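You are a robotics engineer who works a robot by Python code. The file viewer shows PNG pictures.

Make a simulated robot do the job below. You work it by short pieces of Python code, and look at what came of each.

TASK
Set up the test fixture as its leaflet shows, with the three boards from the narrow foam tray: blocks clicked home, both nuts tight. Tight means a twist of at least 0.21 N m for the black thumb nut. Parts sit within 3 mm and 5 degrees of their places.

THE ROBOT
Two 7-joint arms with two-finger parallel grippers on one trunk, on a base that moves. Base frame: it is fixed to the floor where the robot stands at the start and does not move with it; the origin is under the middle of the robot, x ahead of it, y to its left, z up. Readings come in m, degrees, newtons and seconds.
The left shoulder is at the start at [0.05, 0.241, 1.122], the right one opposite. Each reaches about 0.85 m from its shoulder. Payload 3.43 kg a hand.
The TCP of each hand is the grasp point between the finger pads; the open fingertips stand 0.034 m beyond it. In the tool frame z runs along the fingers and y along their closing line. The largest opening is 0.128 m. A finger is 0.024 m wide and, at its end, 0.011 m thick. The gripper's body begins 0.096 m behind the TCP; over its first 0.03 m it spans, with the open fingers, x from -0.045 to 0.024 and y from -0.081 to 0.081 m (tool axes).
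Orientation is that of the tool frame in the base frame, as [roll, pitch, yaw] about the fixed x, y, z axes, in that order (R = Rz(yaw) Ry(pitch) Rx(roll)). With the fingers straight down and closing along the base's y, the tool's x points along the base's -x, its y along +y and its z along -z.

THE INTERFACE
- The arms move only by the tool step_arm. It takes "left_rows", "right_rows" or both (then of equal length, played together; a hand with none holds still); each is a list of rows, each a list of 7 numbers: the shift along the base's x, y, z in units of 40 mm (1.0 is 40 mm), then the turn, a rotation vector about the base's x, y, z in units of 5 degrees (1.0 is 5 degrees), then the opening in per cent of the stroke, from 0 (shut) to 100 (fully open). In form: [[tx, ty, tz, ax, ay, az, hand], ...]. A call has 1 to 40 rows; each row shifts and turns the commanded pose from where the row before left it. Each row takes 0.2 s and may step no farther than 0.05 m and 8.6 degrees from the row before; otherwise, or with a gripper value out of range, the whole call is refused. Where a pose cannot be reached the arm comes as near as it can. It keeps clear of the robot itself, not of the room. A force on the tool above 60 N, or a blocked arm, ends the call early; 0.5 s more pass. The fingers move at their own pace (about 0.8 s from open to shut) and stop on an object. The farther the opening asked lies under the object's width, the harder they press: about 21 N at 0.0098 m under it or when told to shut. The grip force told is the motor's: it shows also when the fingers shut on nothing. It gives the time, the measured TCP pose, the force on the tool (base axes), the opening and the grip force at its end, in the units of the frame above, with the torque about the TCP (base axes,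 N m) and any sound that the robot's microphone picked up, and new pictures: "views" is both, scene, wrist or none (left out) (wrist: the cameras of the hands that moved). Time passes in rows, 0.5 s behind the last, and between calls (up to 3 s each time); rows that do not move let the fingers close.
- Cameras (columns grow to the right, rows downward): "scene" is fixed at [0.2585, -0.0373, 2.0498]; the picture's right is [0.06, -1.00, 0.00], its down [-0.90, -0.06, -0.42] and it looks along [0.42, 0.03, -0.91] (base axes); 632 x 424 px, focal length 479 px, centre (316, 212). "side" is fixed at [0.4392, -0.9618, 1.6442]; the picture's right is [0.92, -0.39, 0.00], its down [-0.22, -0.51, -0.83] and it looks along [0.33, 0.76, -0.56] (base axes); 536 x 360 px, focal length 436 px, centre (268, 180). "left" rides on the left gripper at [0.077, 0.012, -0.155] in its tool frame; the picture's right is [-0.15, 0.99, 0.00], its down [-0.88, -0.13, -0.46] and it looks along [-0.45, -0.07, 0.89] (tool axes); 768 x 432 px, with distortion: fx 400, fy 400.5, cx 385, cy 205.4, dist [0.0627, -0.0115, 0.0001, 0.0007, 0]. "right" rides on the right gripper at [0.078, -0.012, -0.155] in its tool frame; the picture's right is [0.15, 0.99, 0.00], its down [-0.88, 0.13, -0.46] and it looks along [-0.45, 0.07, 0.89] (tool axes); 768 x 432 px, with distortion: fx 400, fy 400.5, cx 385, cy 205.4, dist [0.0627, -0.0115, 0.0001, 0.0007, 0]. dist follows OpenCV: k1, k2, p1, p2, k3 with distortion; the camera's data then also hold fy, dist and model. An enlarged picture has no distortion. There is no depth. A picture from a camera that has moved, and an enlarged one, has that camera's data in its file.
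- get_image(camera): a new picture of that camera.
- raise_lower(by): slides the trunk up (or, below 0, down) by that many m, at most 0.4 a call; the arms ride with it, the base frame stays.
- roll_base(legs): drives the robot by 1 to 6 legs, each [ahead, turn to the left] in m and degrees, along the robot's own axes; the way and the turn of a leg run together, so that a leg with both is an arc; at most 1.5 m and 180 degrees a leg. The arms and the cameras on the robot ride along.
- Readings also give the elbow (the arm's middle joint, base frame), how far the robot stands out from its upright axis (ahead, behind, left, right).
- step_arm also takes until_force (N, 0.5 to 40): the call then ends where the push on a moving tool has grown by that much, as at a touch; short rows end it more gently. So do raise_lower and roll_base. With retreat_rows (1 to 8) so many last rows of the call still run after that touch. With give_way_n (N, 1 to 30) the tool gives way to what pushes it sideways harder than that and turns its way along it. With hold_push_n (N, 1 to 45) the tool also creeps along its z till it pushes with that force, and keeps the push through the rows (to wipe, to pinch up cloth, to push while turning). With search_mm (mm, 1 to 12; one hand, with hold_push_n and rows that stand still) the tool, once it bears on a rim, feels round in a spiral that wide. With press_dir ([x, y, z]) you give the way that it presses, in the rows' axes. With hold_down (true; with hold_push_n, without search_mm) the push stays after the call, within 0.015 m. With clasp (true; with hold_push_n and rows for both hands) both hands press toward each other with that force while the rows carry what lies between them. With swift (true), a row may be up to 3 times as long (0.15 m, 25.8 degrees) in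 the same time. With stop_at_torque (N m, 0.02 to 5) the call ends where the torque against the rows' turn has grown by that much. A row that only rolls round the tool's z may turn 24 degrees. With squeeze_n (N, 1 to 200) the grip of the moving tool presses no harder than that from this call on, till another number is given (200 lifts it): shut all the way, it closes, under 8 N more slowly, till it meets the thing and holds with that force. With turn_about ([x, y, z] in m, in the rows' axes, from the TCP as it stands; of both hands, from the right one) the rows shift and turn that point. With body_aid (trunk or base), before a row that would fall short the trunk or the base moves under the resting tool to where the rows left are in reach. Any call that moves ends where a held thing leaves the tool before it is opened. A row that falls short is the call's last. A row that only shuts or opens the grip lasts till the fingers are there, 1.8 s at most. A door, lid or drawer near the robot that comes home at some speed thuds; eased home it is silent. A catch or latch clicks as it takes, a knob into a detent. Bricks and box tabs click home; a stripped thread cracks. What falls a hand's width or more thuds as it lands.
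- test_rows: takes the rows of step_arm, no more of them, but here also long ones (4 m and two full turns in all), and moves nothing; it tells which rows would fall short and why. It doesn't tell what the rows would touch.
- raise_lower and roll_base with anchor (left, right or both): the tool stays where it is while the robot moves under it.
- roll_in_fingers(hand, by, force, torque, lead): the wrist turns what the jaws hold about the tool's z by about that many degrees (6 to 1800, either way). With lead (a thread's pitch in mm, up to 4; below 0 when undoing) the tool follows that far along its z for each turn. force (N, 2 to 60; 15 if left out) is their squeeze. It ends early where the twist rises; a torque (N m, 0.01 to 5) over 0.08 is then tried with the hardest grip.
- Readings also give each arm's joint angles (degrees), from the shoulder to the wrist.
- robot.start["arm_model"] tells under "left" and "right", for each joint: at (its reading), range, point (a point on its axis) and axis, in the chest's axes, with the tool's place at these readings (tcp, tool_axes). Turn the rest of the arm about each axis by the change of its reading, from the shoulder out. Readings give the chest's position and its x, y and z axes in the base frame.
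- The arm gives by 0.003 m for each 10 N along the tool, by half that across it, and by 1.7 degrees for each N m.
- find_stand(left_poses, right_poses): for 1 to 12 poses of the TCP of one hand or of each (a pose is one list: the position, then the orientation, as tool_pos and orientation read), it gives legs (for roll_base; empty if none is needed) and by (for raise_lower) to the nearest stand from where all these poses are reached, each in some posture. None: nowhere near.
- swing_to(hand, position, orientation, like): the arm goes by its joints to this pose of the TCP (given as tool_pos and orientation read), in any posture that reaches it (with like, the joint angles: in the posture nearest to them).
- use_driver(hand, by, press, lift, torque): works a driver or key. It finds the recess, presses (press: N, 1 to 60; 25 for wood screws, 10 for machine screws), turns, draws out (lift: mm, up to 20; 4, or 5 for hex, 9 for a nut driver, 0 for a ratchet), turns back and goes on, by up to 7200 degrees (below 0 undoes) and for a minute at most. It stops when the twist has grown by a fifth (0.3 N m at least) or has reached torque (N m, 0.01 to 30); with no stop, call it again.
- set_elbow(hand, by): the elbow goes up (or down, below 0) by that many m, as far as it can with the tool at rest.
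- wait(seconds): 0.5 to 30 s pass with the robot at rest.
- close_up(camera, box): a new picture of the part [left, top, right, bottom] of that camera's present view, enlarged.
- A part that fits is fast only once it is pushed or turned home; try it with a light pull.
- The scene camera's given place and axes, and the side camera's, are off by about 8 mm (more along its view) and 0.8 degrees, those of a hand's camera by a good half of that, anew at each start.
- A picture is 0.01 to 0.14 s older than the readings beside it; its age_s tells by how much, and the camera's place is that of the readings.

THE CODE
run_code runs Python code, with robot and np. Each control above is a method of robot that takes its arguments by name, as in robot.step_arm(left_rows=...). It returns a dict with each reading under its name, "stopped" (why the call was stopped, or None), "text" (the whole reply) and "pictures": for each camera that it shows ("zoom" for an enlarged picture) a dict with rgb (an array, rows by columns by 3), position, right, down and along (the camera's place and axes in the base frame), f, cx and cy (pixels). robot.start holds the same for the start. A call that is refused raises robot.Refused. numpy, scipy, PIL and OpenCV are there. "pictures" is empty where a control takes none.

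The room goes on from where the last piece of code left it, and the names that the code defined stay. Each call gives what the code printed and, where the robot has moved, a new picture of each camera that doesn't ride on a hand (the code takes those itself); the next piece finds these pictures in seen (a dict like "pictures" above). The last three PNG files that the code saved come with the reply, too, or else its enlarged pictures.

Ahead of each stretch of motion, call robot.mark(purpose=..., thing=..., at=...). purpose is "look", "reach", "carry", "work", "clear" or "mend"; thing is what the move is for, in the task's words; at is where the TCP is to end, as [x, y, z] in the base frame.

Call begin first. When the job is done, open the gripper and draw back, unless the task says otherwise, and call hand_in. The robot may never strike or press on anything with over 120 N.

Request:
begin()

```text
The code runs in /workdir/runs/start0.
t: 0.0
left_tool_pos: [0.345, 0.3703, 1.1502]
left_orientation: [179.9, 0.2, -180.0]
left_force: [-0.3, 0.8, -0.1]
left_ft_torque: [0.01, -0.03, -0.01]
left_width: 0.1279
left_grasp_force: 0.1
left_joint angles: [-1.2, 128.4, 24.3, 101.6, 132.8, -99.9, 24.4]
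left_elbow: [0.0719, 0.4799, 1.321]
right_tool_pos: [0.3008, -0.0443, 1.1887]
right_orientation: [179.9, 0.1, -179.9]
right_force: [-0.4, 0.8, -1.2]
right_ft_torque: [0.04, -0.03, -0.03]
right_width: 0.1282
right_grasp_force: 0.1
right_joint angles: [121.4, 16.6, -66.6, 95.6, -53.1, 115.2, -86.0]
right_elbow: [0.3043, -0.3119, 1.2864]
trunk travel left (down, up): [-0.293, 0.108]
robot x, y, heading: [-0.0013, -0.0005, -0.1]
stands out: [0.39, 0.28, 0.552, 0.377]
chest position: [0.0008, 0.001, 1.1219]
chest axes: [[1.0, 0.0, 0.0], [0.0, 1.0, 0.0], [0.0, 0.0, 1.0]]
at 0 s; pictures: scene, side
```

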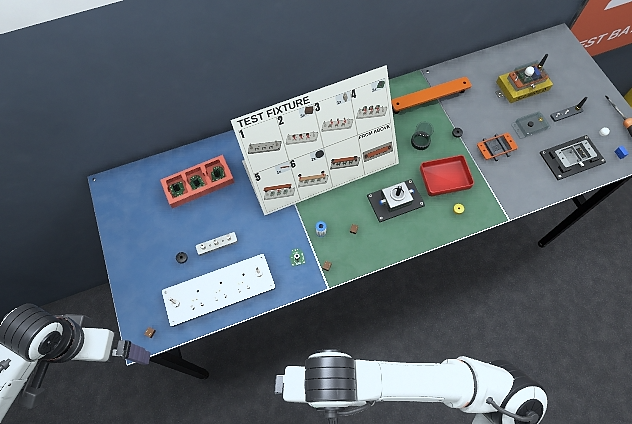

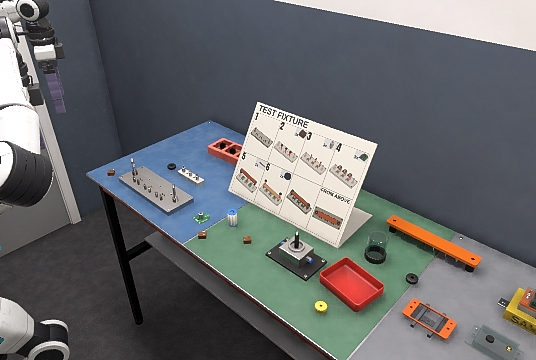

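```python
from PIL import Image
import cv2
def save(p,name):
    Image.fromarray(p['rgb']).save(name)
def zoom(cam,box,name):
    r=robot.close_up(camera=cam,box=box)
    p=r['pictures']['zoom']; save(p,name); return p
z1=zoom('scene',[225,55,410,220],'a.png')
z2=zoom('side',[220,95,385,255],'b.png')
z3=zoom('scene',[130,145,380,350],'c.png')
print(z1['rgb'].shape,{k:v for k,v in z1.items() if k!='rgb'})
print(robot.start.keys()); print(robot.start['arm_model'])
```

```text
(424, 632, 3) {'position': array([ 0.2585, -0.0373,  2.0498]), 'right': array([ 0.0641, -0.9979,  0.    ]), 'down': array([-0.9034, -0.058 , -0.4249]), 'along': array([ 0.424 ,  0.0272, -0.9052]), 'f': 1230.3, 'cx': 312.1, 'cy': 403.4, 'age_s': 0.112}
dict_keys(['stopped', 'text', 't', 'left_tool_pos', 'left_orientation', 'left_force', 'left_ft_torque', 'left_width', 'left_grasp_force', 'left_joint angles', 'left_elbow', 'right_tool_pos', 'right_orientation', 'right_force', 'right_ft_torque', 'right_width', 'right_grasp_force', 'right_joint angles', 'right_elbow', 'trunk travel left (down, up)', 'robot x, y, heading', 'stands out', 'chest position', 'chest axes', 'pictures', 'arm_model'])
{'left': {'at': [-1.18, 128.35, 24.33, 101.57, 132.79, -99.93, 24.44], 'range': [[-66.0, 170.0], [-23.0, 147.0], [-147.0, 147.0], [2.0, 144.0], [-164.0, 164.0], [-115.0, 115.0], [-172.0, 172.0]], 'point': [[0.05, 0.1767, 0.0], [0.05, 0.2411, 0.0], [0.0512, 0.3141, 0.0577], [0.0723, 0.4791, 0.1984], [0.1623, 0.4543, 0.2285], [0.3452, 0.3712, 0.2639], [0.3452, 0.3711, 0.2089]], 'axis': [[0.0, -1.0, 0.0], [0.9998, 0.0, -0.0206], [-0.0128, -0.7842, -0.6204], [0.3971, 0.5654, -0.7229], [-0.8965, 0.4076, -0.1736], [-0.414, -0.9103, 0.0003], [-0.001, 0.0008, 1.0]], 'slides': [False, False, False, False, False, False, False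], 'tcp': [0.3454, 0.371, 0.0279], 'tool_axes': [[-1.0, 0.0003, -0.001], [0.0003, 1.0, -0.0008], [0.001, -0.0008, -1.0]]}, 'right': {'at': [121.38, 16.61, -66.57, 95.58, -53.15, 115.16, -86.03], 'range': [[-66.0, 170.0], [-23.0, 147.0], [-147.0, 147.0], [2.0, 144.0], [-164.0, 164.0], [-115.0, 115.0], [-172.0, 172.0]], 'point': [[0.05, -0.1768, 0.0], [0.05, -0.2412, 0.0], [0.1261, -0.2677, 0.0464], [0.3039, -0.3122, 0.1642], [0.3142, -0.2295, 0.2159], [0.3015, -0.0453, 0.3026], [0.3015, -0.0453, 0.2476]], 'axis': [[0.0, -1.0, 0.0], [0.5207, 0.0, -0.8537], [0.8181, -0.2859, 0.499], [-0.5748, -0.381, 0.7242], [-0.0627, 0.9029, 0.4253], [-0.9976, -0.0692, -0.0001], [0.0001, 0.0001, -1.0]], 'slides': [False, False, False, False, False, False, False], 'tcp': [0.3015, -0.0453, 0.0666], 'tool_axes': [[-1.0, -0.0001, -0.0001], [-0.0001, 1.0, 0.0001], [0.0001, 0.0001, -1.0]]}}
at 0 s; pictures: a.png, b.png, c.png
```

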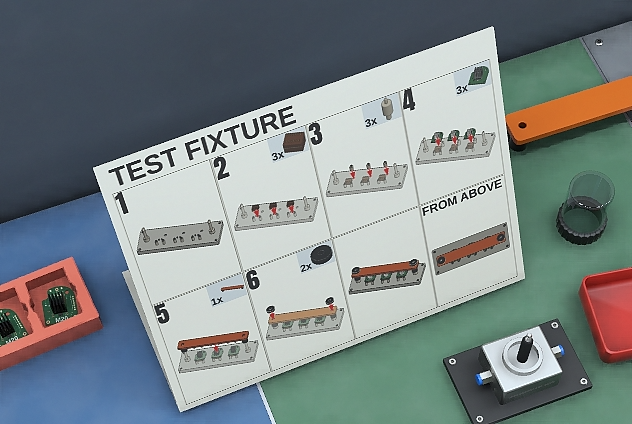

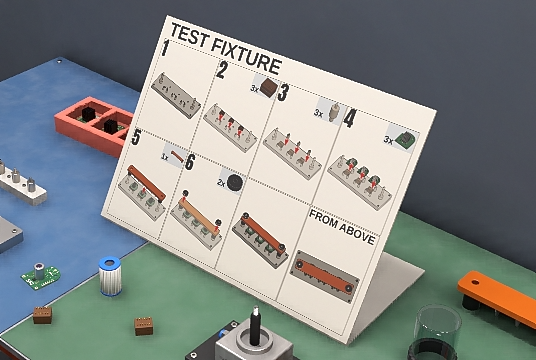

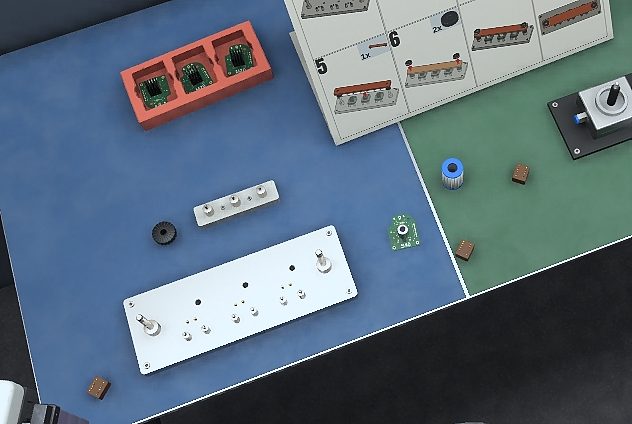

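```python
def big(cam,box,name,s=2):
    p=robot.close_up(camera=cam,box=box)['pictures']['zoom']
    im=Image.fromarray(p['rgb']); im=im.resize((im.width*s,im.height*s),Image.LANCZOS); im.save(name); return p
big('scene',[238,103,328,163],'a.png')
big('scene',[312,75,402,135],'b.png')
big('scene',[250,148,340,208],'c.png')
```

```text
at 0 s; pictures: a.png, b.png, c.png
```

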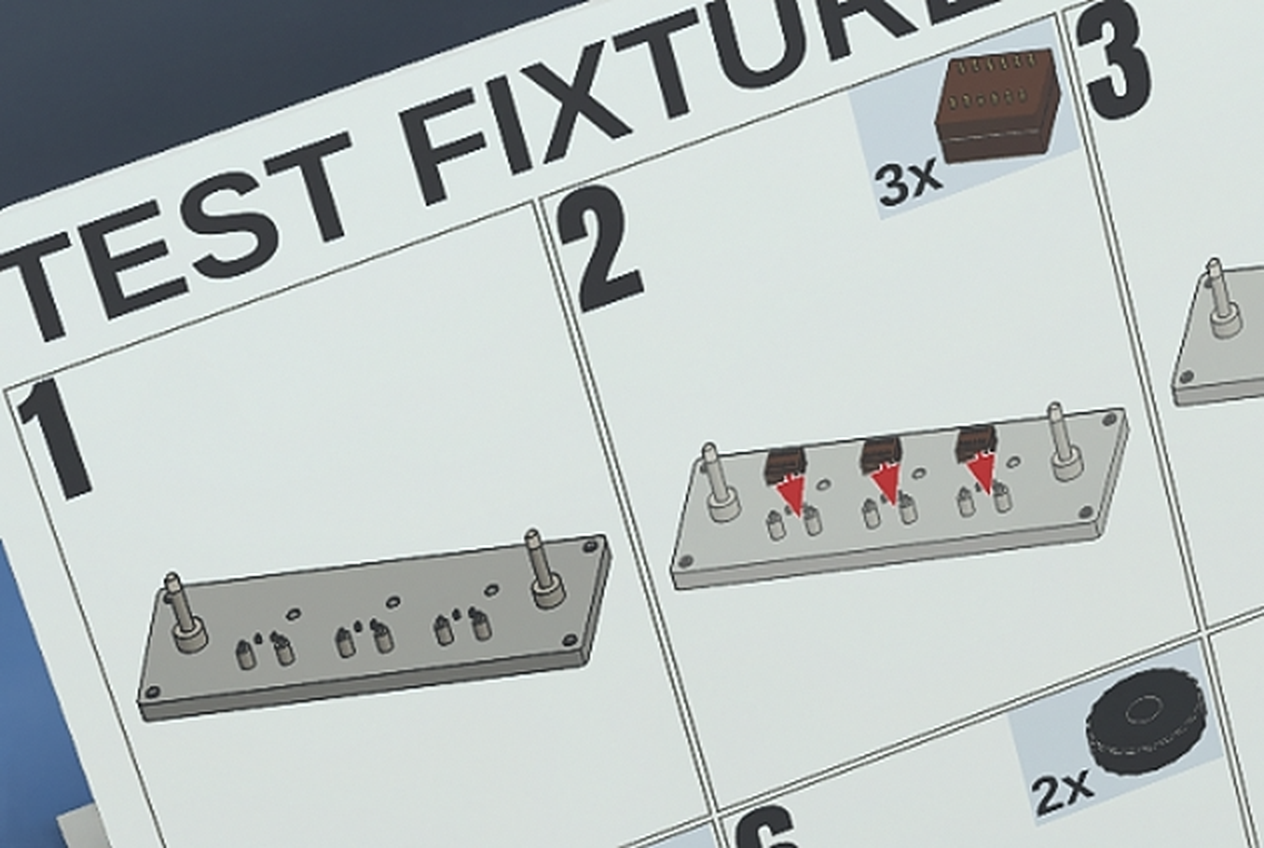

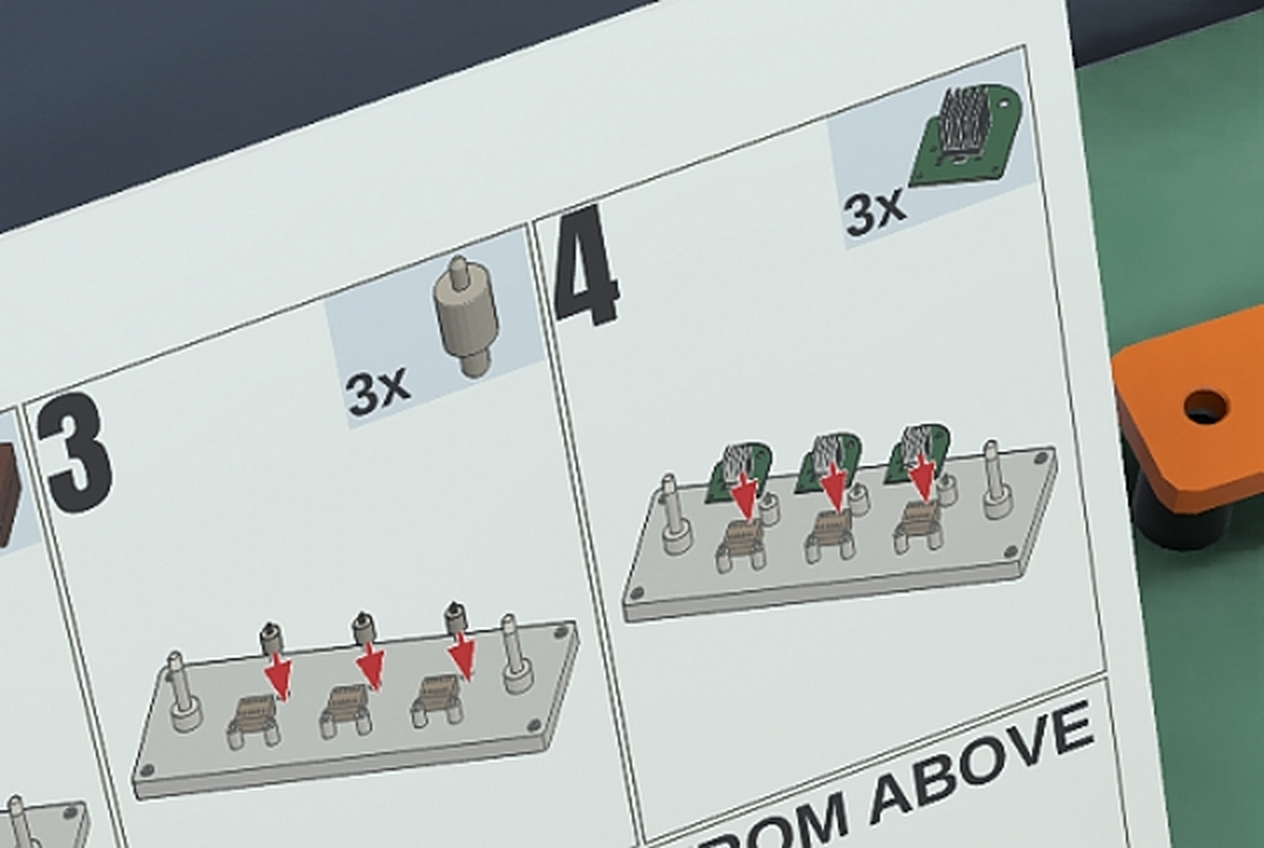

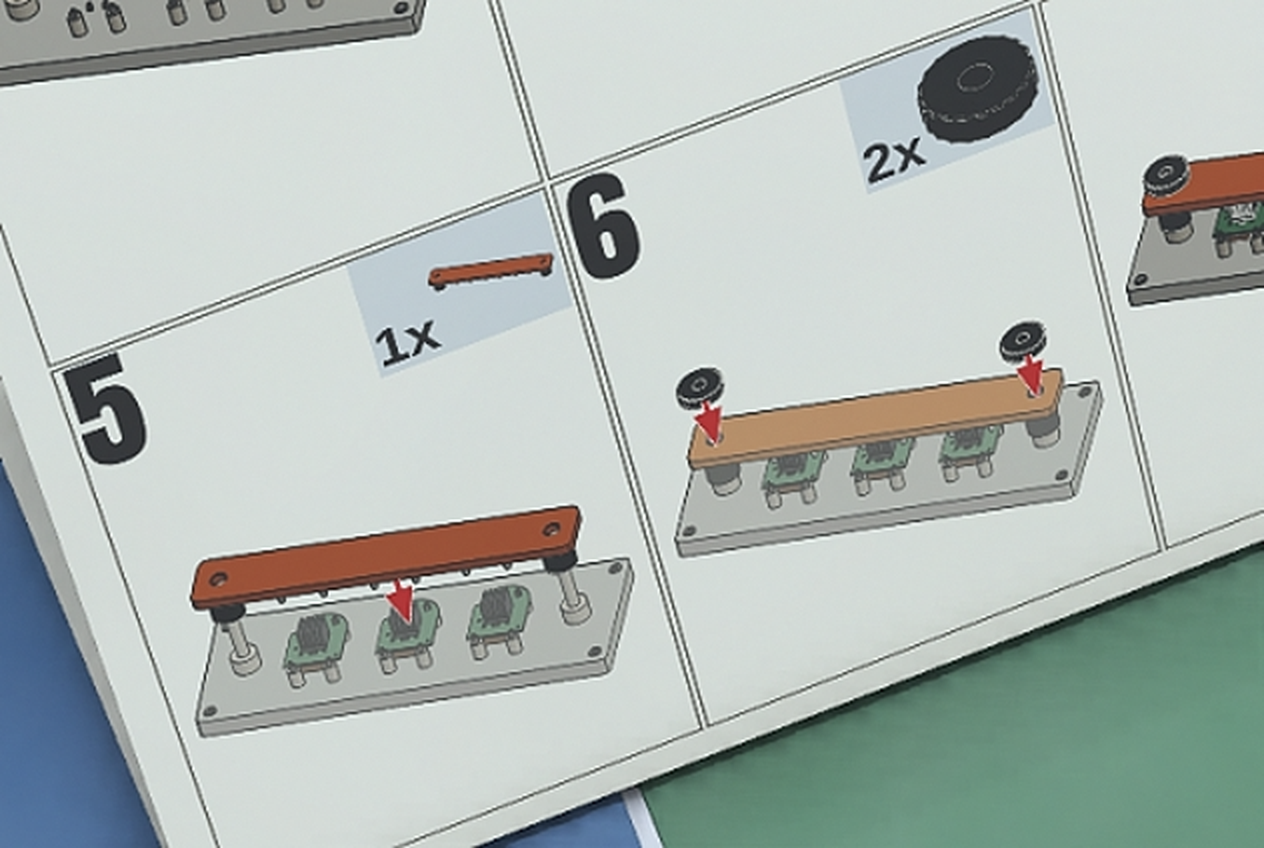

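```python
big('scene',[318,122,408,182],'a.png')
big('scene',[158,245,278,335],'b.png')
big('side',[110,150,200,220],'c.png')
```

```text
at 0 s; pictures: a.png, b.png, c.png
```

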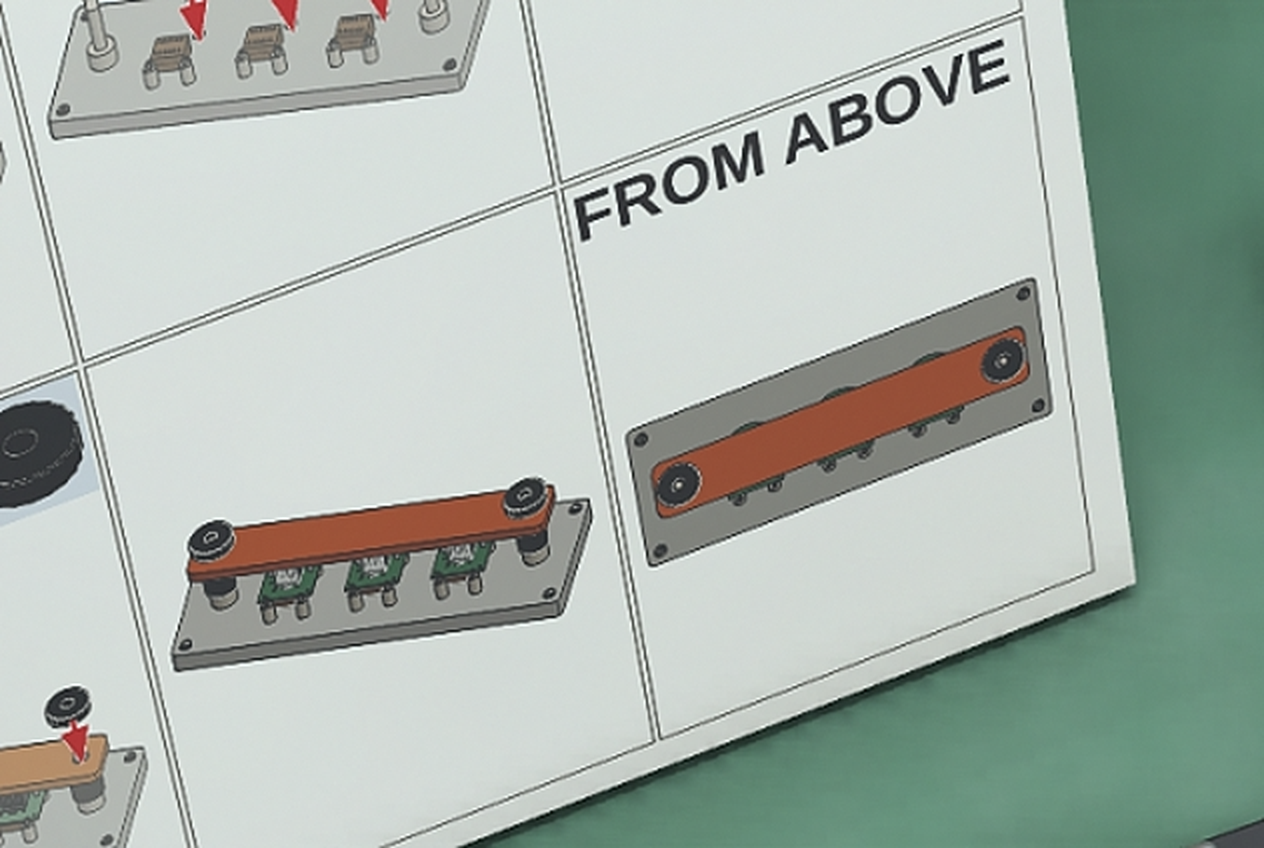

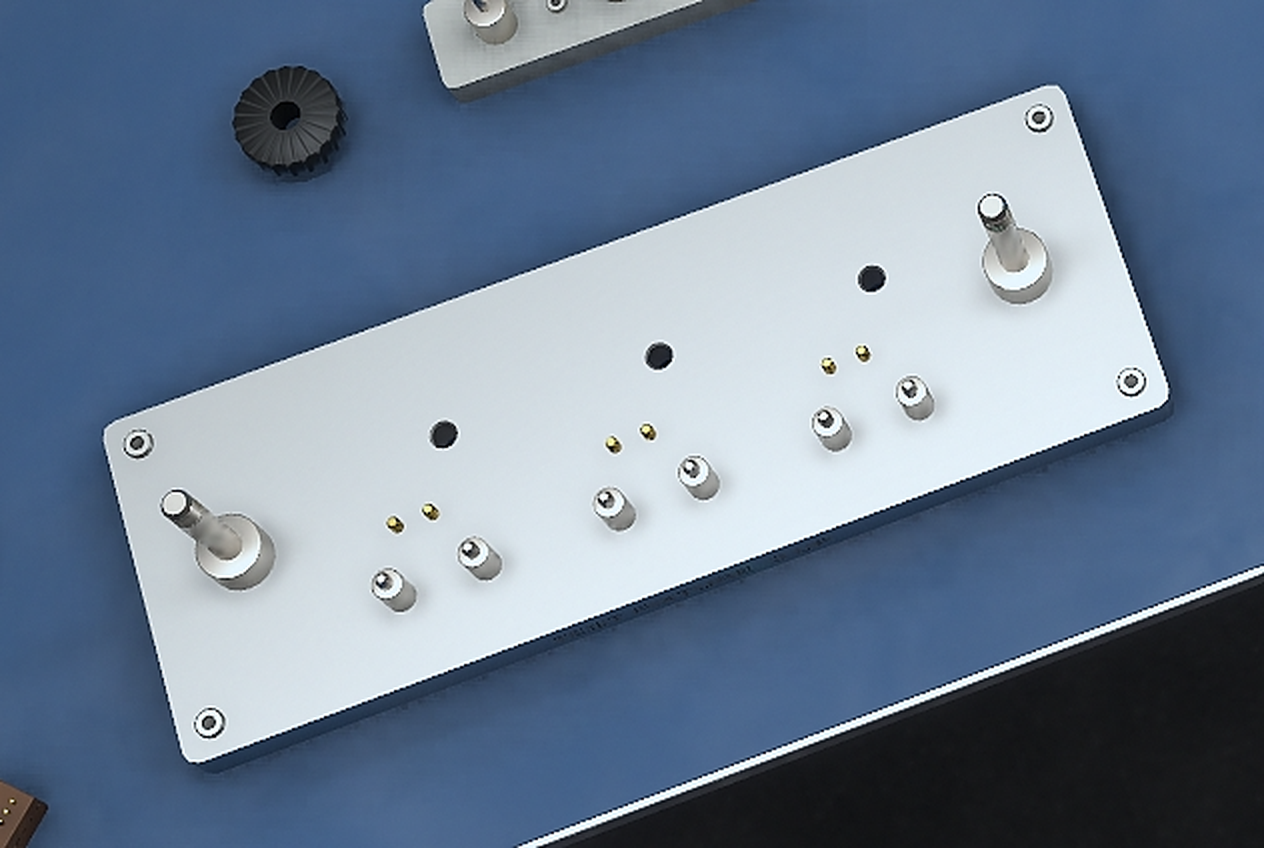

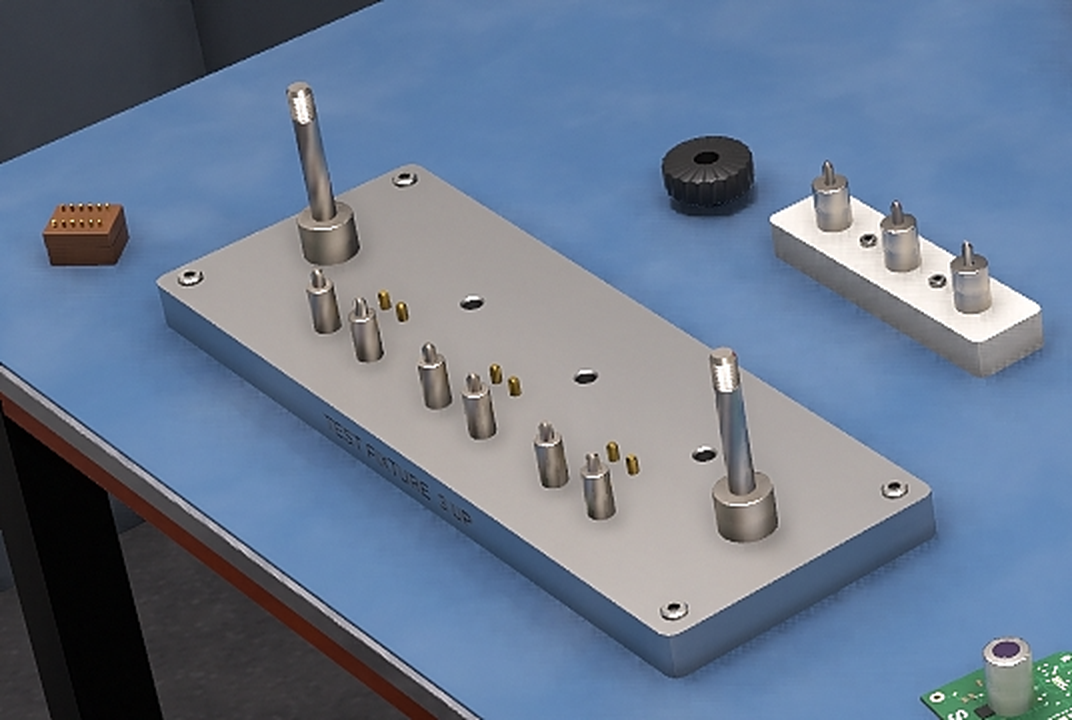

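```python
big('scene',[150,148,250,215],'a.png')
big('scene',[165,215,255,275],'b.png')
big('scene',[380,65,490,155],'c.png')
```

```text
at 0 s; pictures: a.png, b.png, c.png
```

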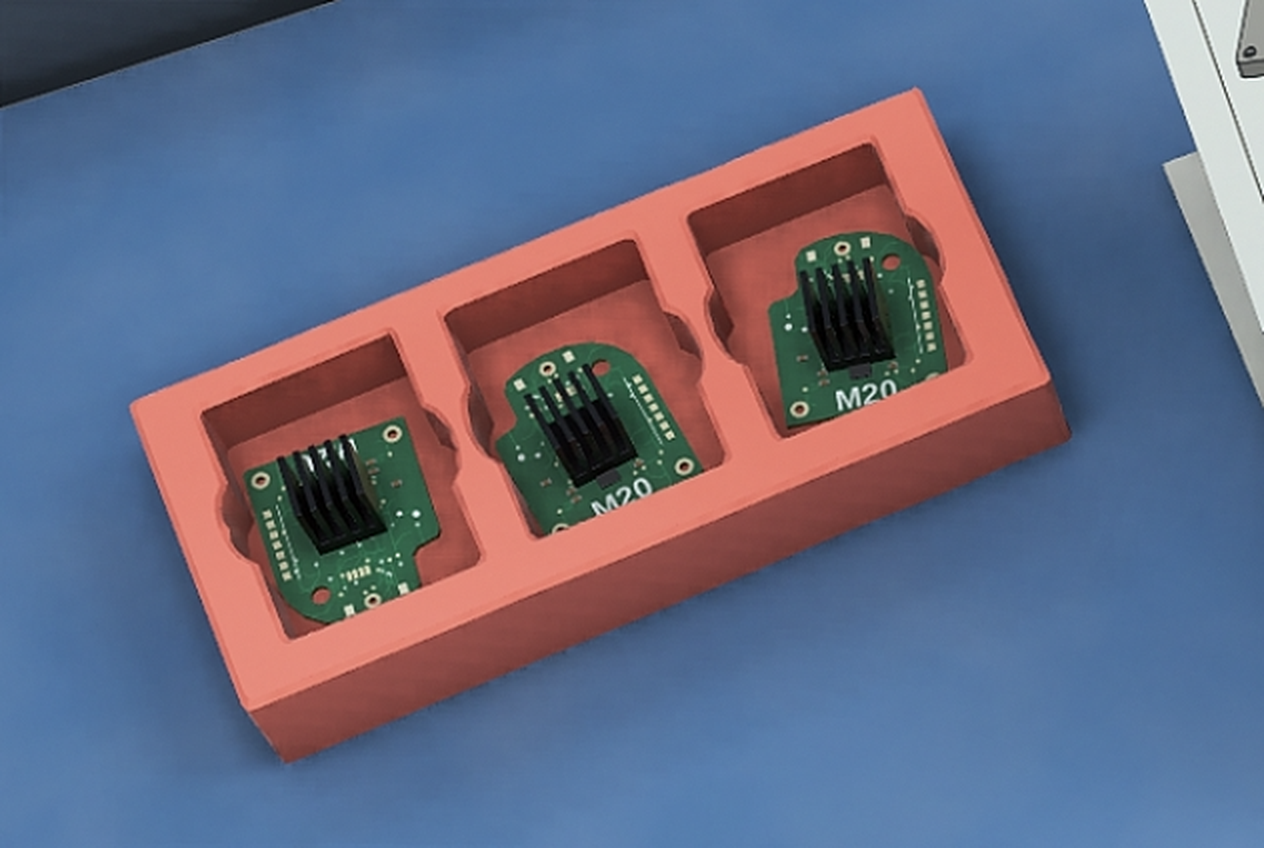

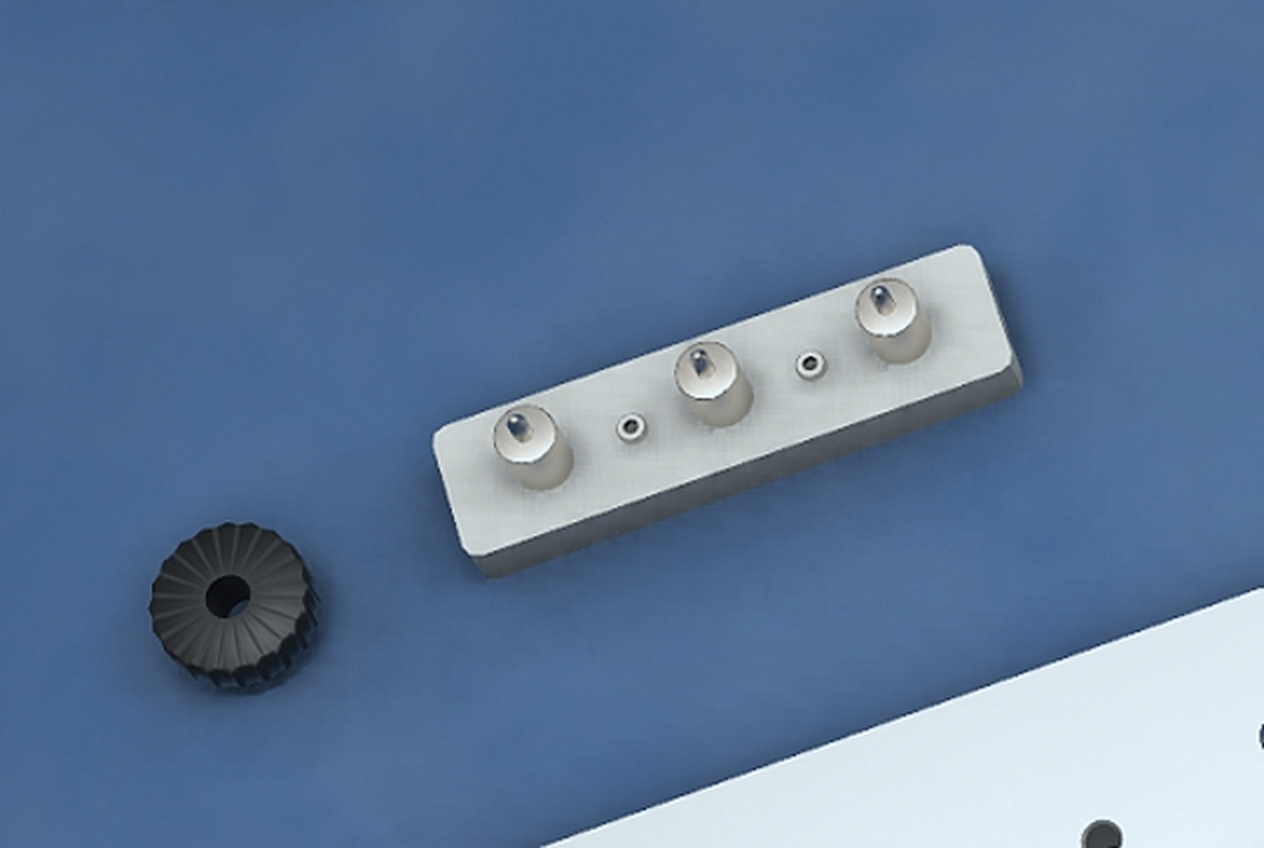

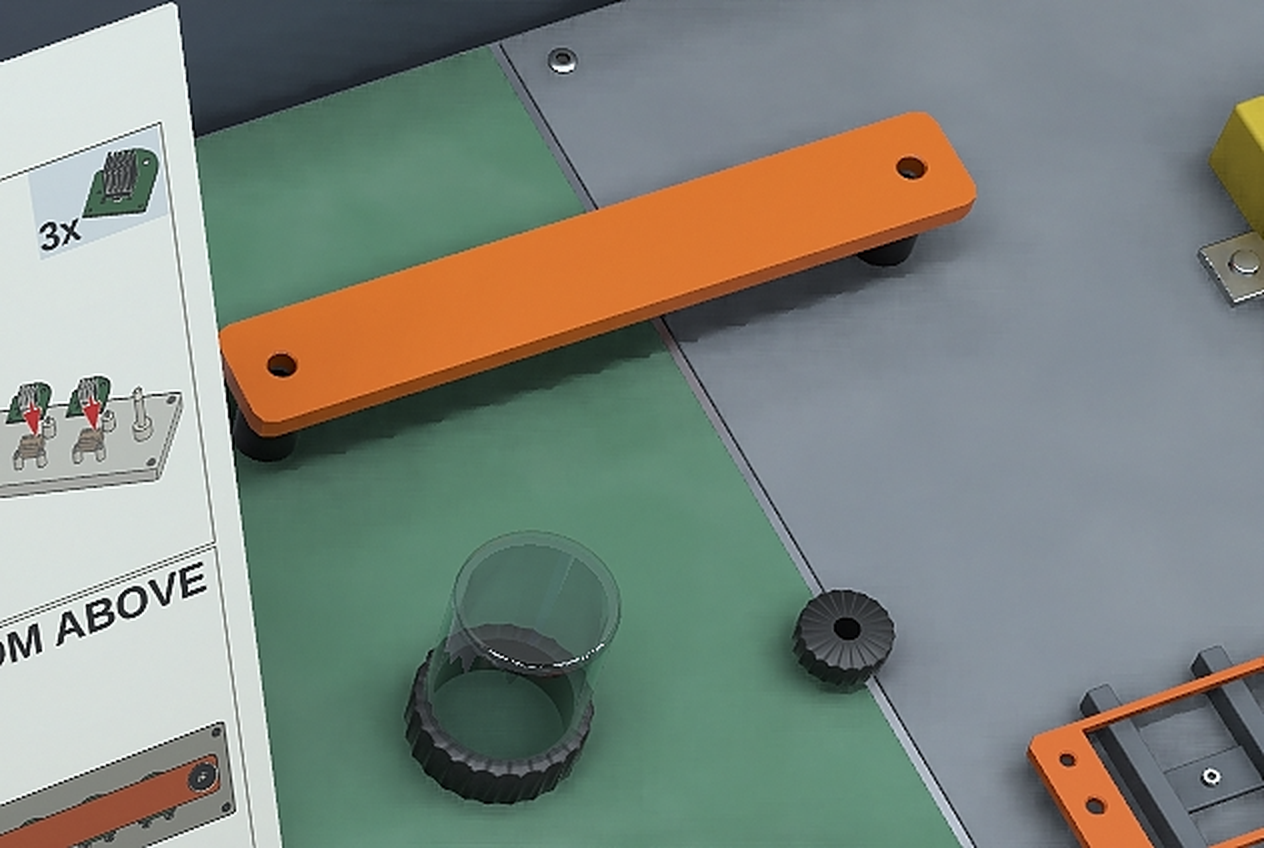

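```python
big('side',[185,195,265,250],'a.png')
big('side',[375,205,495,295],'b.png')
big('scene',[440,30,632,230],'c.png')
```

```text
at 0 s; pictures: a.png, b.png, c.png
```

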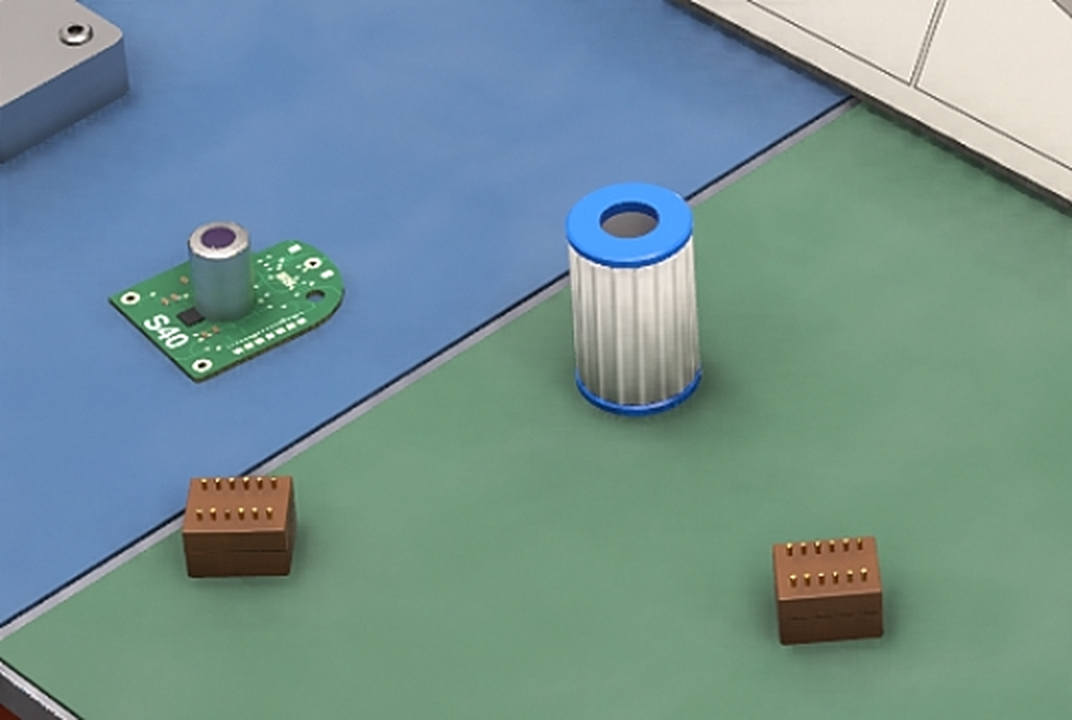

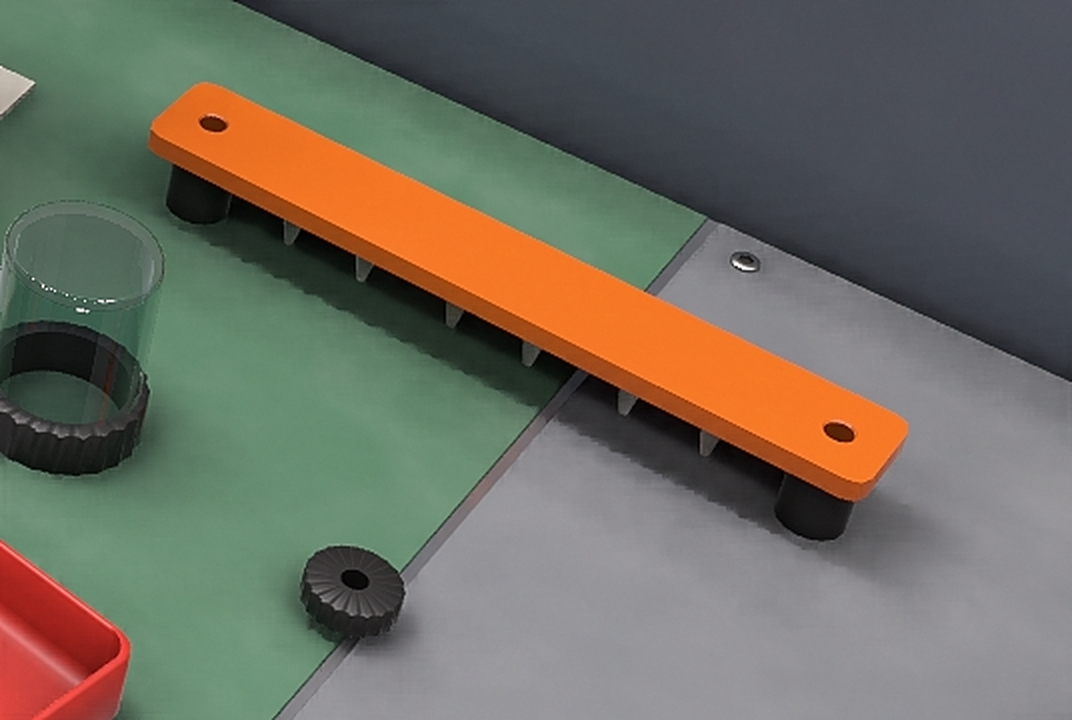

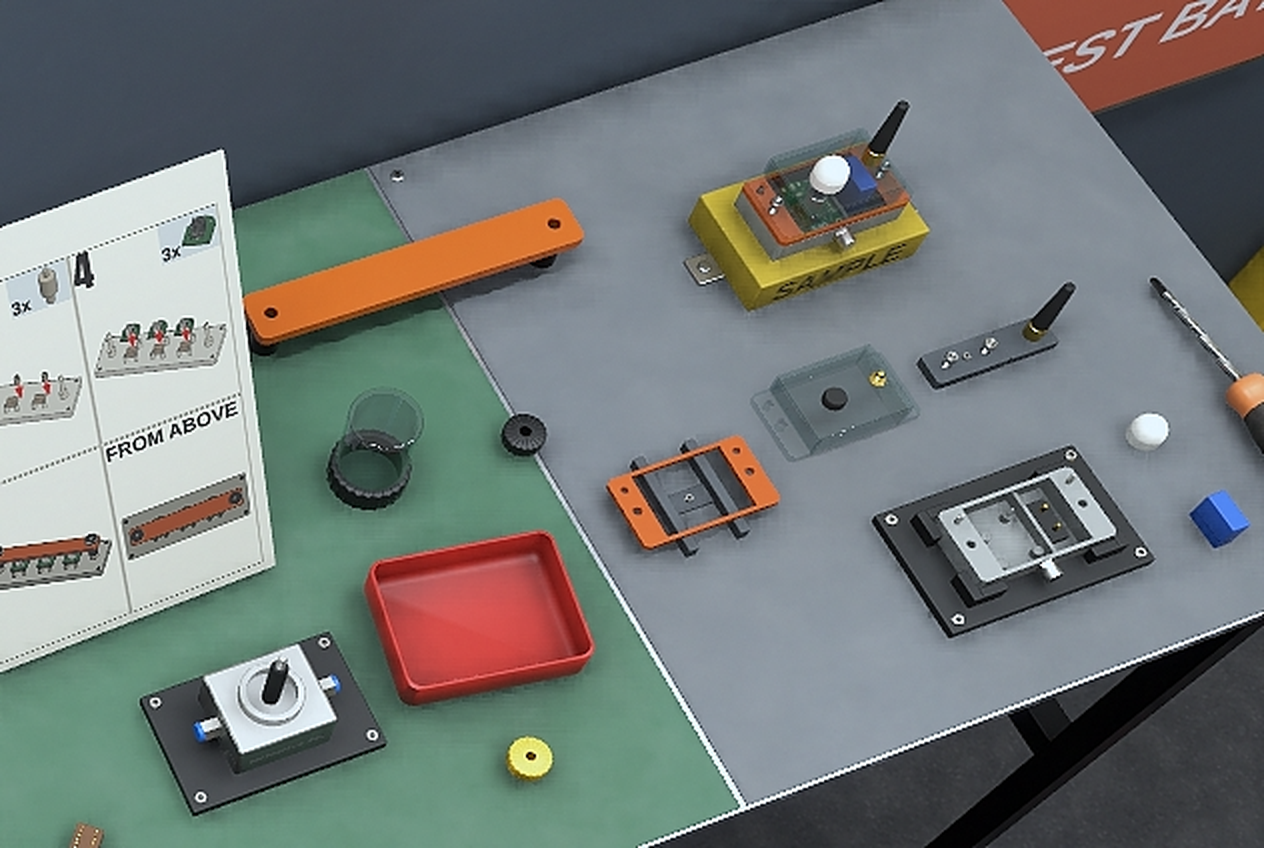

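```python
pl=robot.get_image(camera='left'); print(pl['text'])
pl0=pl['pictures']['left']; pr0=robot.get_image(camera='right')['pictures']['right']
save(pl0,'a.png'); save(pr0,'b.png')
print({k:v for k,v in pl0.items() if k!='rgb'})
print({k:v for k,v in pr0.items() if k!='rgb'})
print({k:v for k,v in robot.start['pictures']['side'].items() if k!='rgb'})
print(pl.keys())
```

```text
taken
{'position': array([0.2666, 0.3837, 1.3045]), 'right': array([ 1.470e-01,  9.892e-01, -3.000e-04]), 'down': array([ 0.8803, -0.1306,  0.456 ]), 'along': array([ 0.451 , -0.0672, -0.89  ]), 'f': 400.0, 'cx': 385.0, 'cy': 205.4, 'fy': 400.5, 'dist': array([ 0.0627, -0.0115,  0.0001,  0.0007,  0.    ]), 'model': 'radial', 'age_s': 0.109}
{'position': array([ 0.2244, -0.057 ,  1.3438]), 'right': array([-0.1465,  0.9892,  0.0025]), 'down': array([0.8808, 0.1293, 0.4555]), 'along': array([ 0.4503,  0.0689, -0.8902]), 'f': 400.0, 'cx': 385.0, 'cy': 205.4, 'fy': 400.5, 'dist': array([ 0.0627, -0.0115,  0.0001,  0.0007,  0.    ]), 'model': 'radial', 'age_s': 0.129}
{'position': array([ 0.4392, -0.9618,  1.6442]), 'right': array([ 0.9189, -0.3944,  0.    ]), 'down': array([-0.2201, -0.5128, -0.8298]), 'along': array([ 0.3273,  0.7626, -0.558 ]), 'f': 436.5, 'cx': 268.0, 'cy': 180.0, 'age_s': 0.117}
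dict_keys(['stopped', 'text', 'taken', 'pictures'])
at 0 s; pictures: a.png, b.png
```

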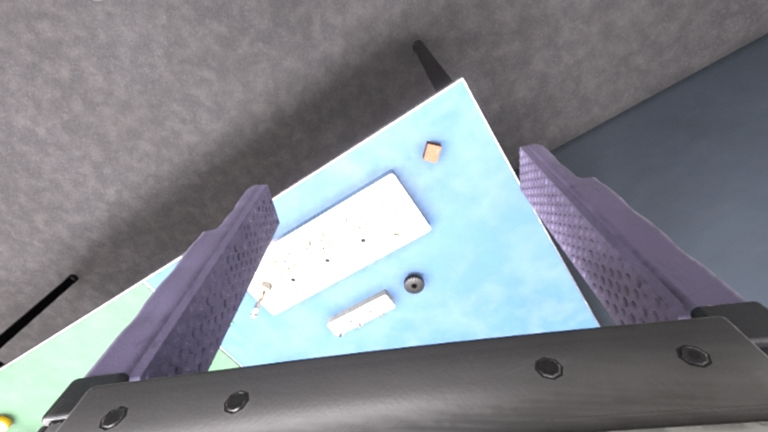

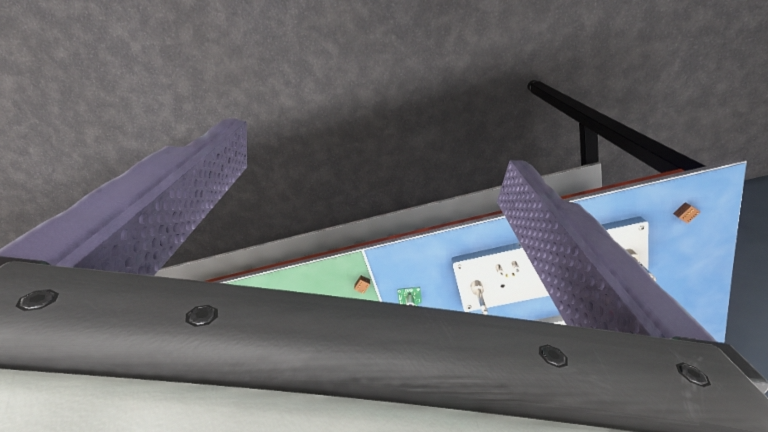

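```python
from scipy.spatial.transform import Rotation as Rot
from scipy.optimize import least_squares
np.set_printoptions(precision=4,suppress=True,linewidth=160)
def camR(p):
    M=np.array([p['right'],p['down'],p['along']]).T
    U,_,Vt=np.linalg.svd(M); return U@Vt
def ray(p,uv,s=1):
    u,v=(np.array(uv,float)+0.5)/s-0.5
    if 'dist' in p and p.get('dist') is not None:
        K=np.array([[p['f'],0,p['cx']],[0,p['fy'],p['cy']],[0,0,1]])
        x,y=cv2.undistortPoints(np.array([[[u,v]]]),K,np.array(p['dist']))[0,0]
    else: x,y=(u-p['cx'])/p['f'],(v-p['cy'])/p.get('fy',p['f'])
    d=camR(p)@np.array([x,y,1.]); return np.array(p['position'],float),d/np.linalg.norm(d)
def onz(p,uv,z,s=1):
    o,d=ray(p,uv,s); return o+d*(z-o[2])/d[2]
def tri(rays):
    A=np.zeros((3,3));b=np.zeros(3)
    for o,d in rays:
        M=np.eye(3)-np.outer(d,d);A+=M;b+=M@o
    X=np.linalg.solve(A,b)
    return X,np.array([np.linalg.norm(np.cross(X-o,d)) for o,d in rays])
def proj(p,X,s=1):
    X=np.atleast_2d(X); c=(X-p['position'])@camR(p)
    x=c[:,0]/c[:,2];y=c[:,1]/c[:,2]
    if 'dist' in p and p.get('dist') is not None:
        k1,k2,p1,p2,k3=p['dist'];r2=x*x+y*y;g=1+k1*r2+k2*r2**2
        x,y=x*g+2*p1*x*y+p2*(r2+2*x*x),y*g+p1*(r2+2*y*y)+2*p2*x*y
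    uv=np.c_[x*p['f']+p['cx'],y*p.get('fy',p['f'])+p['cy']]
    return (uv+0.5)*s-0.5
L0=big('left',[230,130,470,345],'a.png')
R0=big('right',[440,190,710,330],'b.png')
S0=big('scene',[135,225,300,345],'c.png')
for p in (L0,R0,S0): print({k:v for k,v in p.items() if k!='rgb'},p['rgb'].shape)
```

```text
{'position': array([0.2666, 0.3837, 1.3045]), 'right': array([ 0.147 ,  0.9892, -0.0003]), 'down': array([ 0.8803, -0.1306,  0.456 ]), 'along': array([ 0.451 , -0.0672, -0.89  ]), 'f': 815.5, 'cx': 454.2, 'cy': 153.0, 'age_s': 0.109} (435, 768, 3)
{'position': array([ 0.2244, -0.057 ,  1.3438]), 'right': array([-0.1465,  0.9892,  0.0025]), 'down': array([0.8808, 0.1293, 0.4555]), 'along': array([ 0.4503,  0.0689, -0.8902]), 'f': 1185.2, 'cx': -161.8, 'cy': 57.2, 'age_s': 0.129} (435, 768, 3)
{'position': array([ 0.2585, -0.0373,  2.0498]), 'right': array([ 0.0641, -0.9979,  0.    ]), 'down': array([-0.9034, -0.058 , -0.4249]), 'along': array([ 0.424 ,  0.0272, -0.9052]), 'f': 1691.7, 'cx': 664.0, 'cy': -45.9, 'age_s': 0.112} (424, 632, 3)
at 0 s; pictures: a.png, b.png, c.png
```

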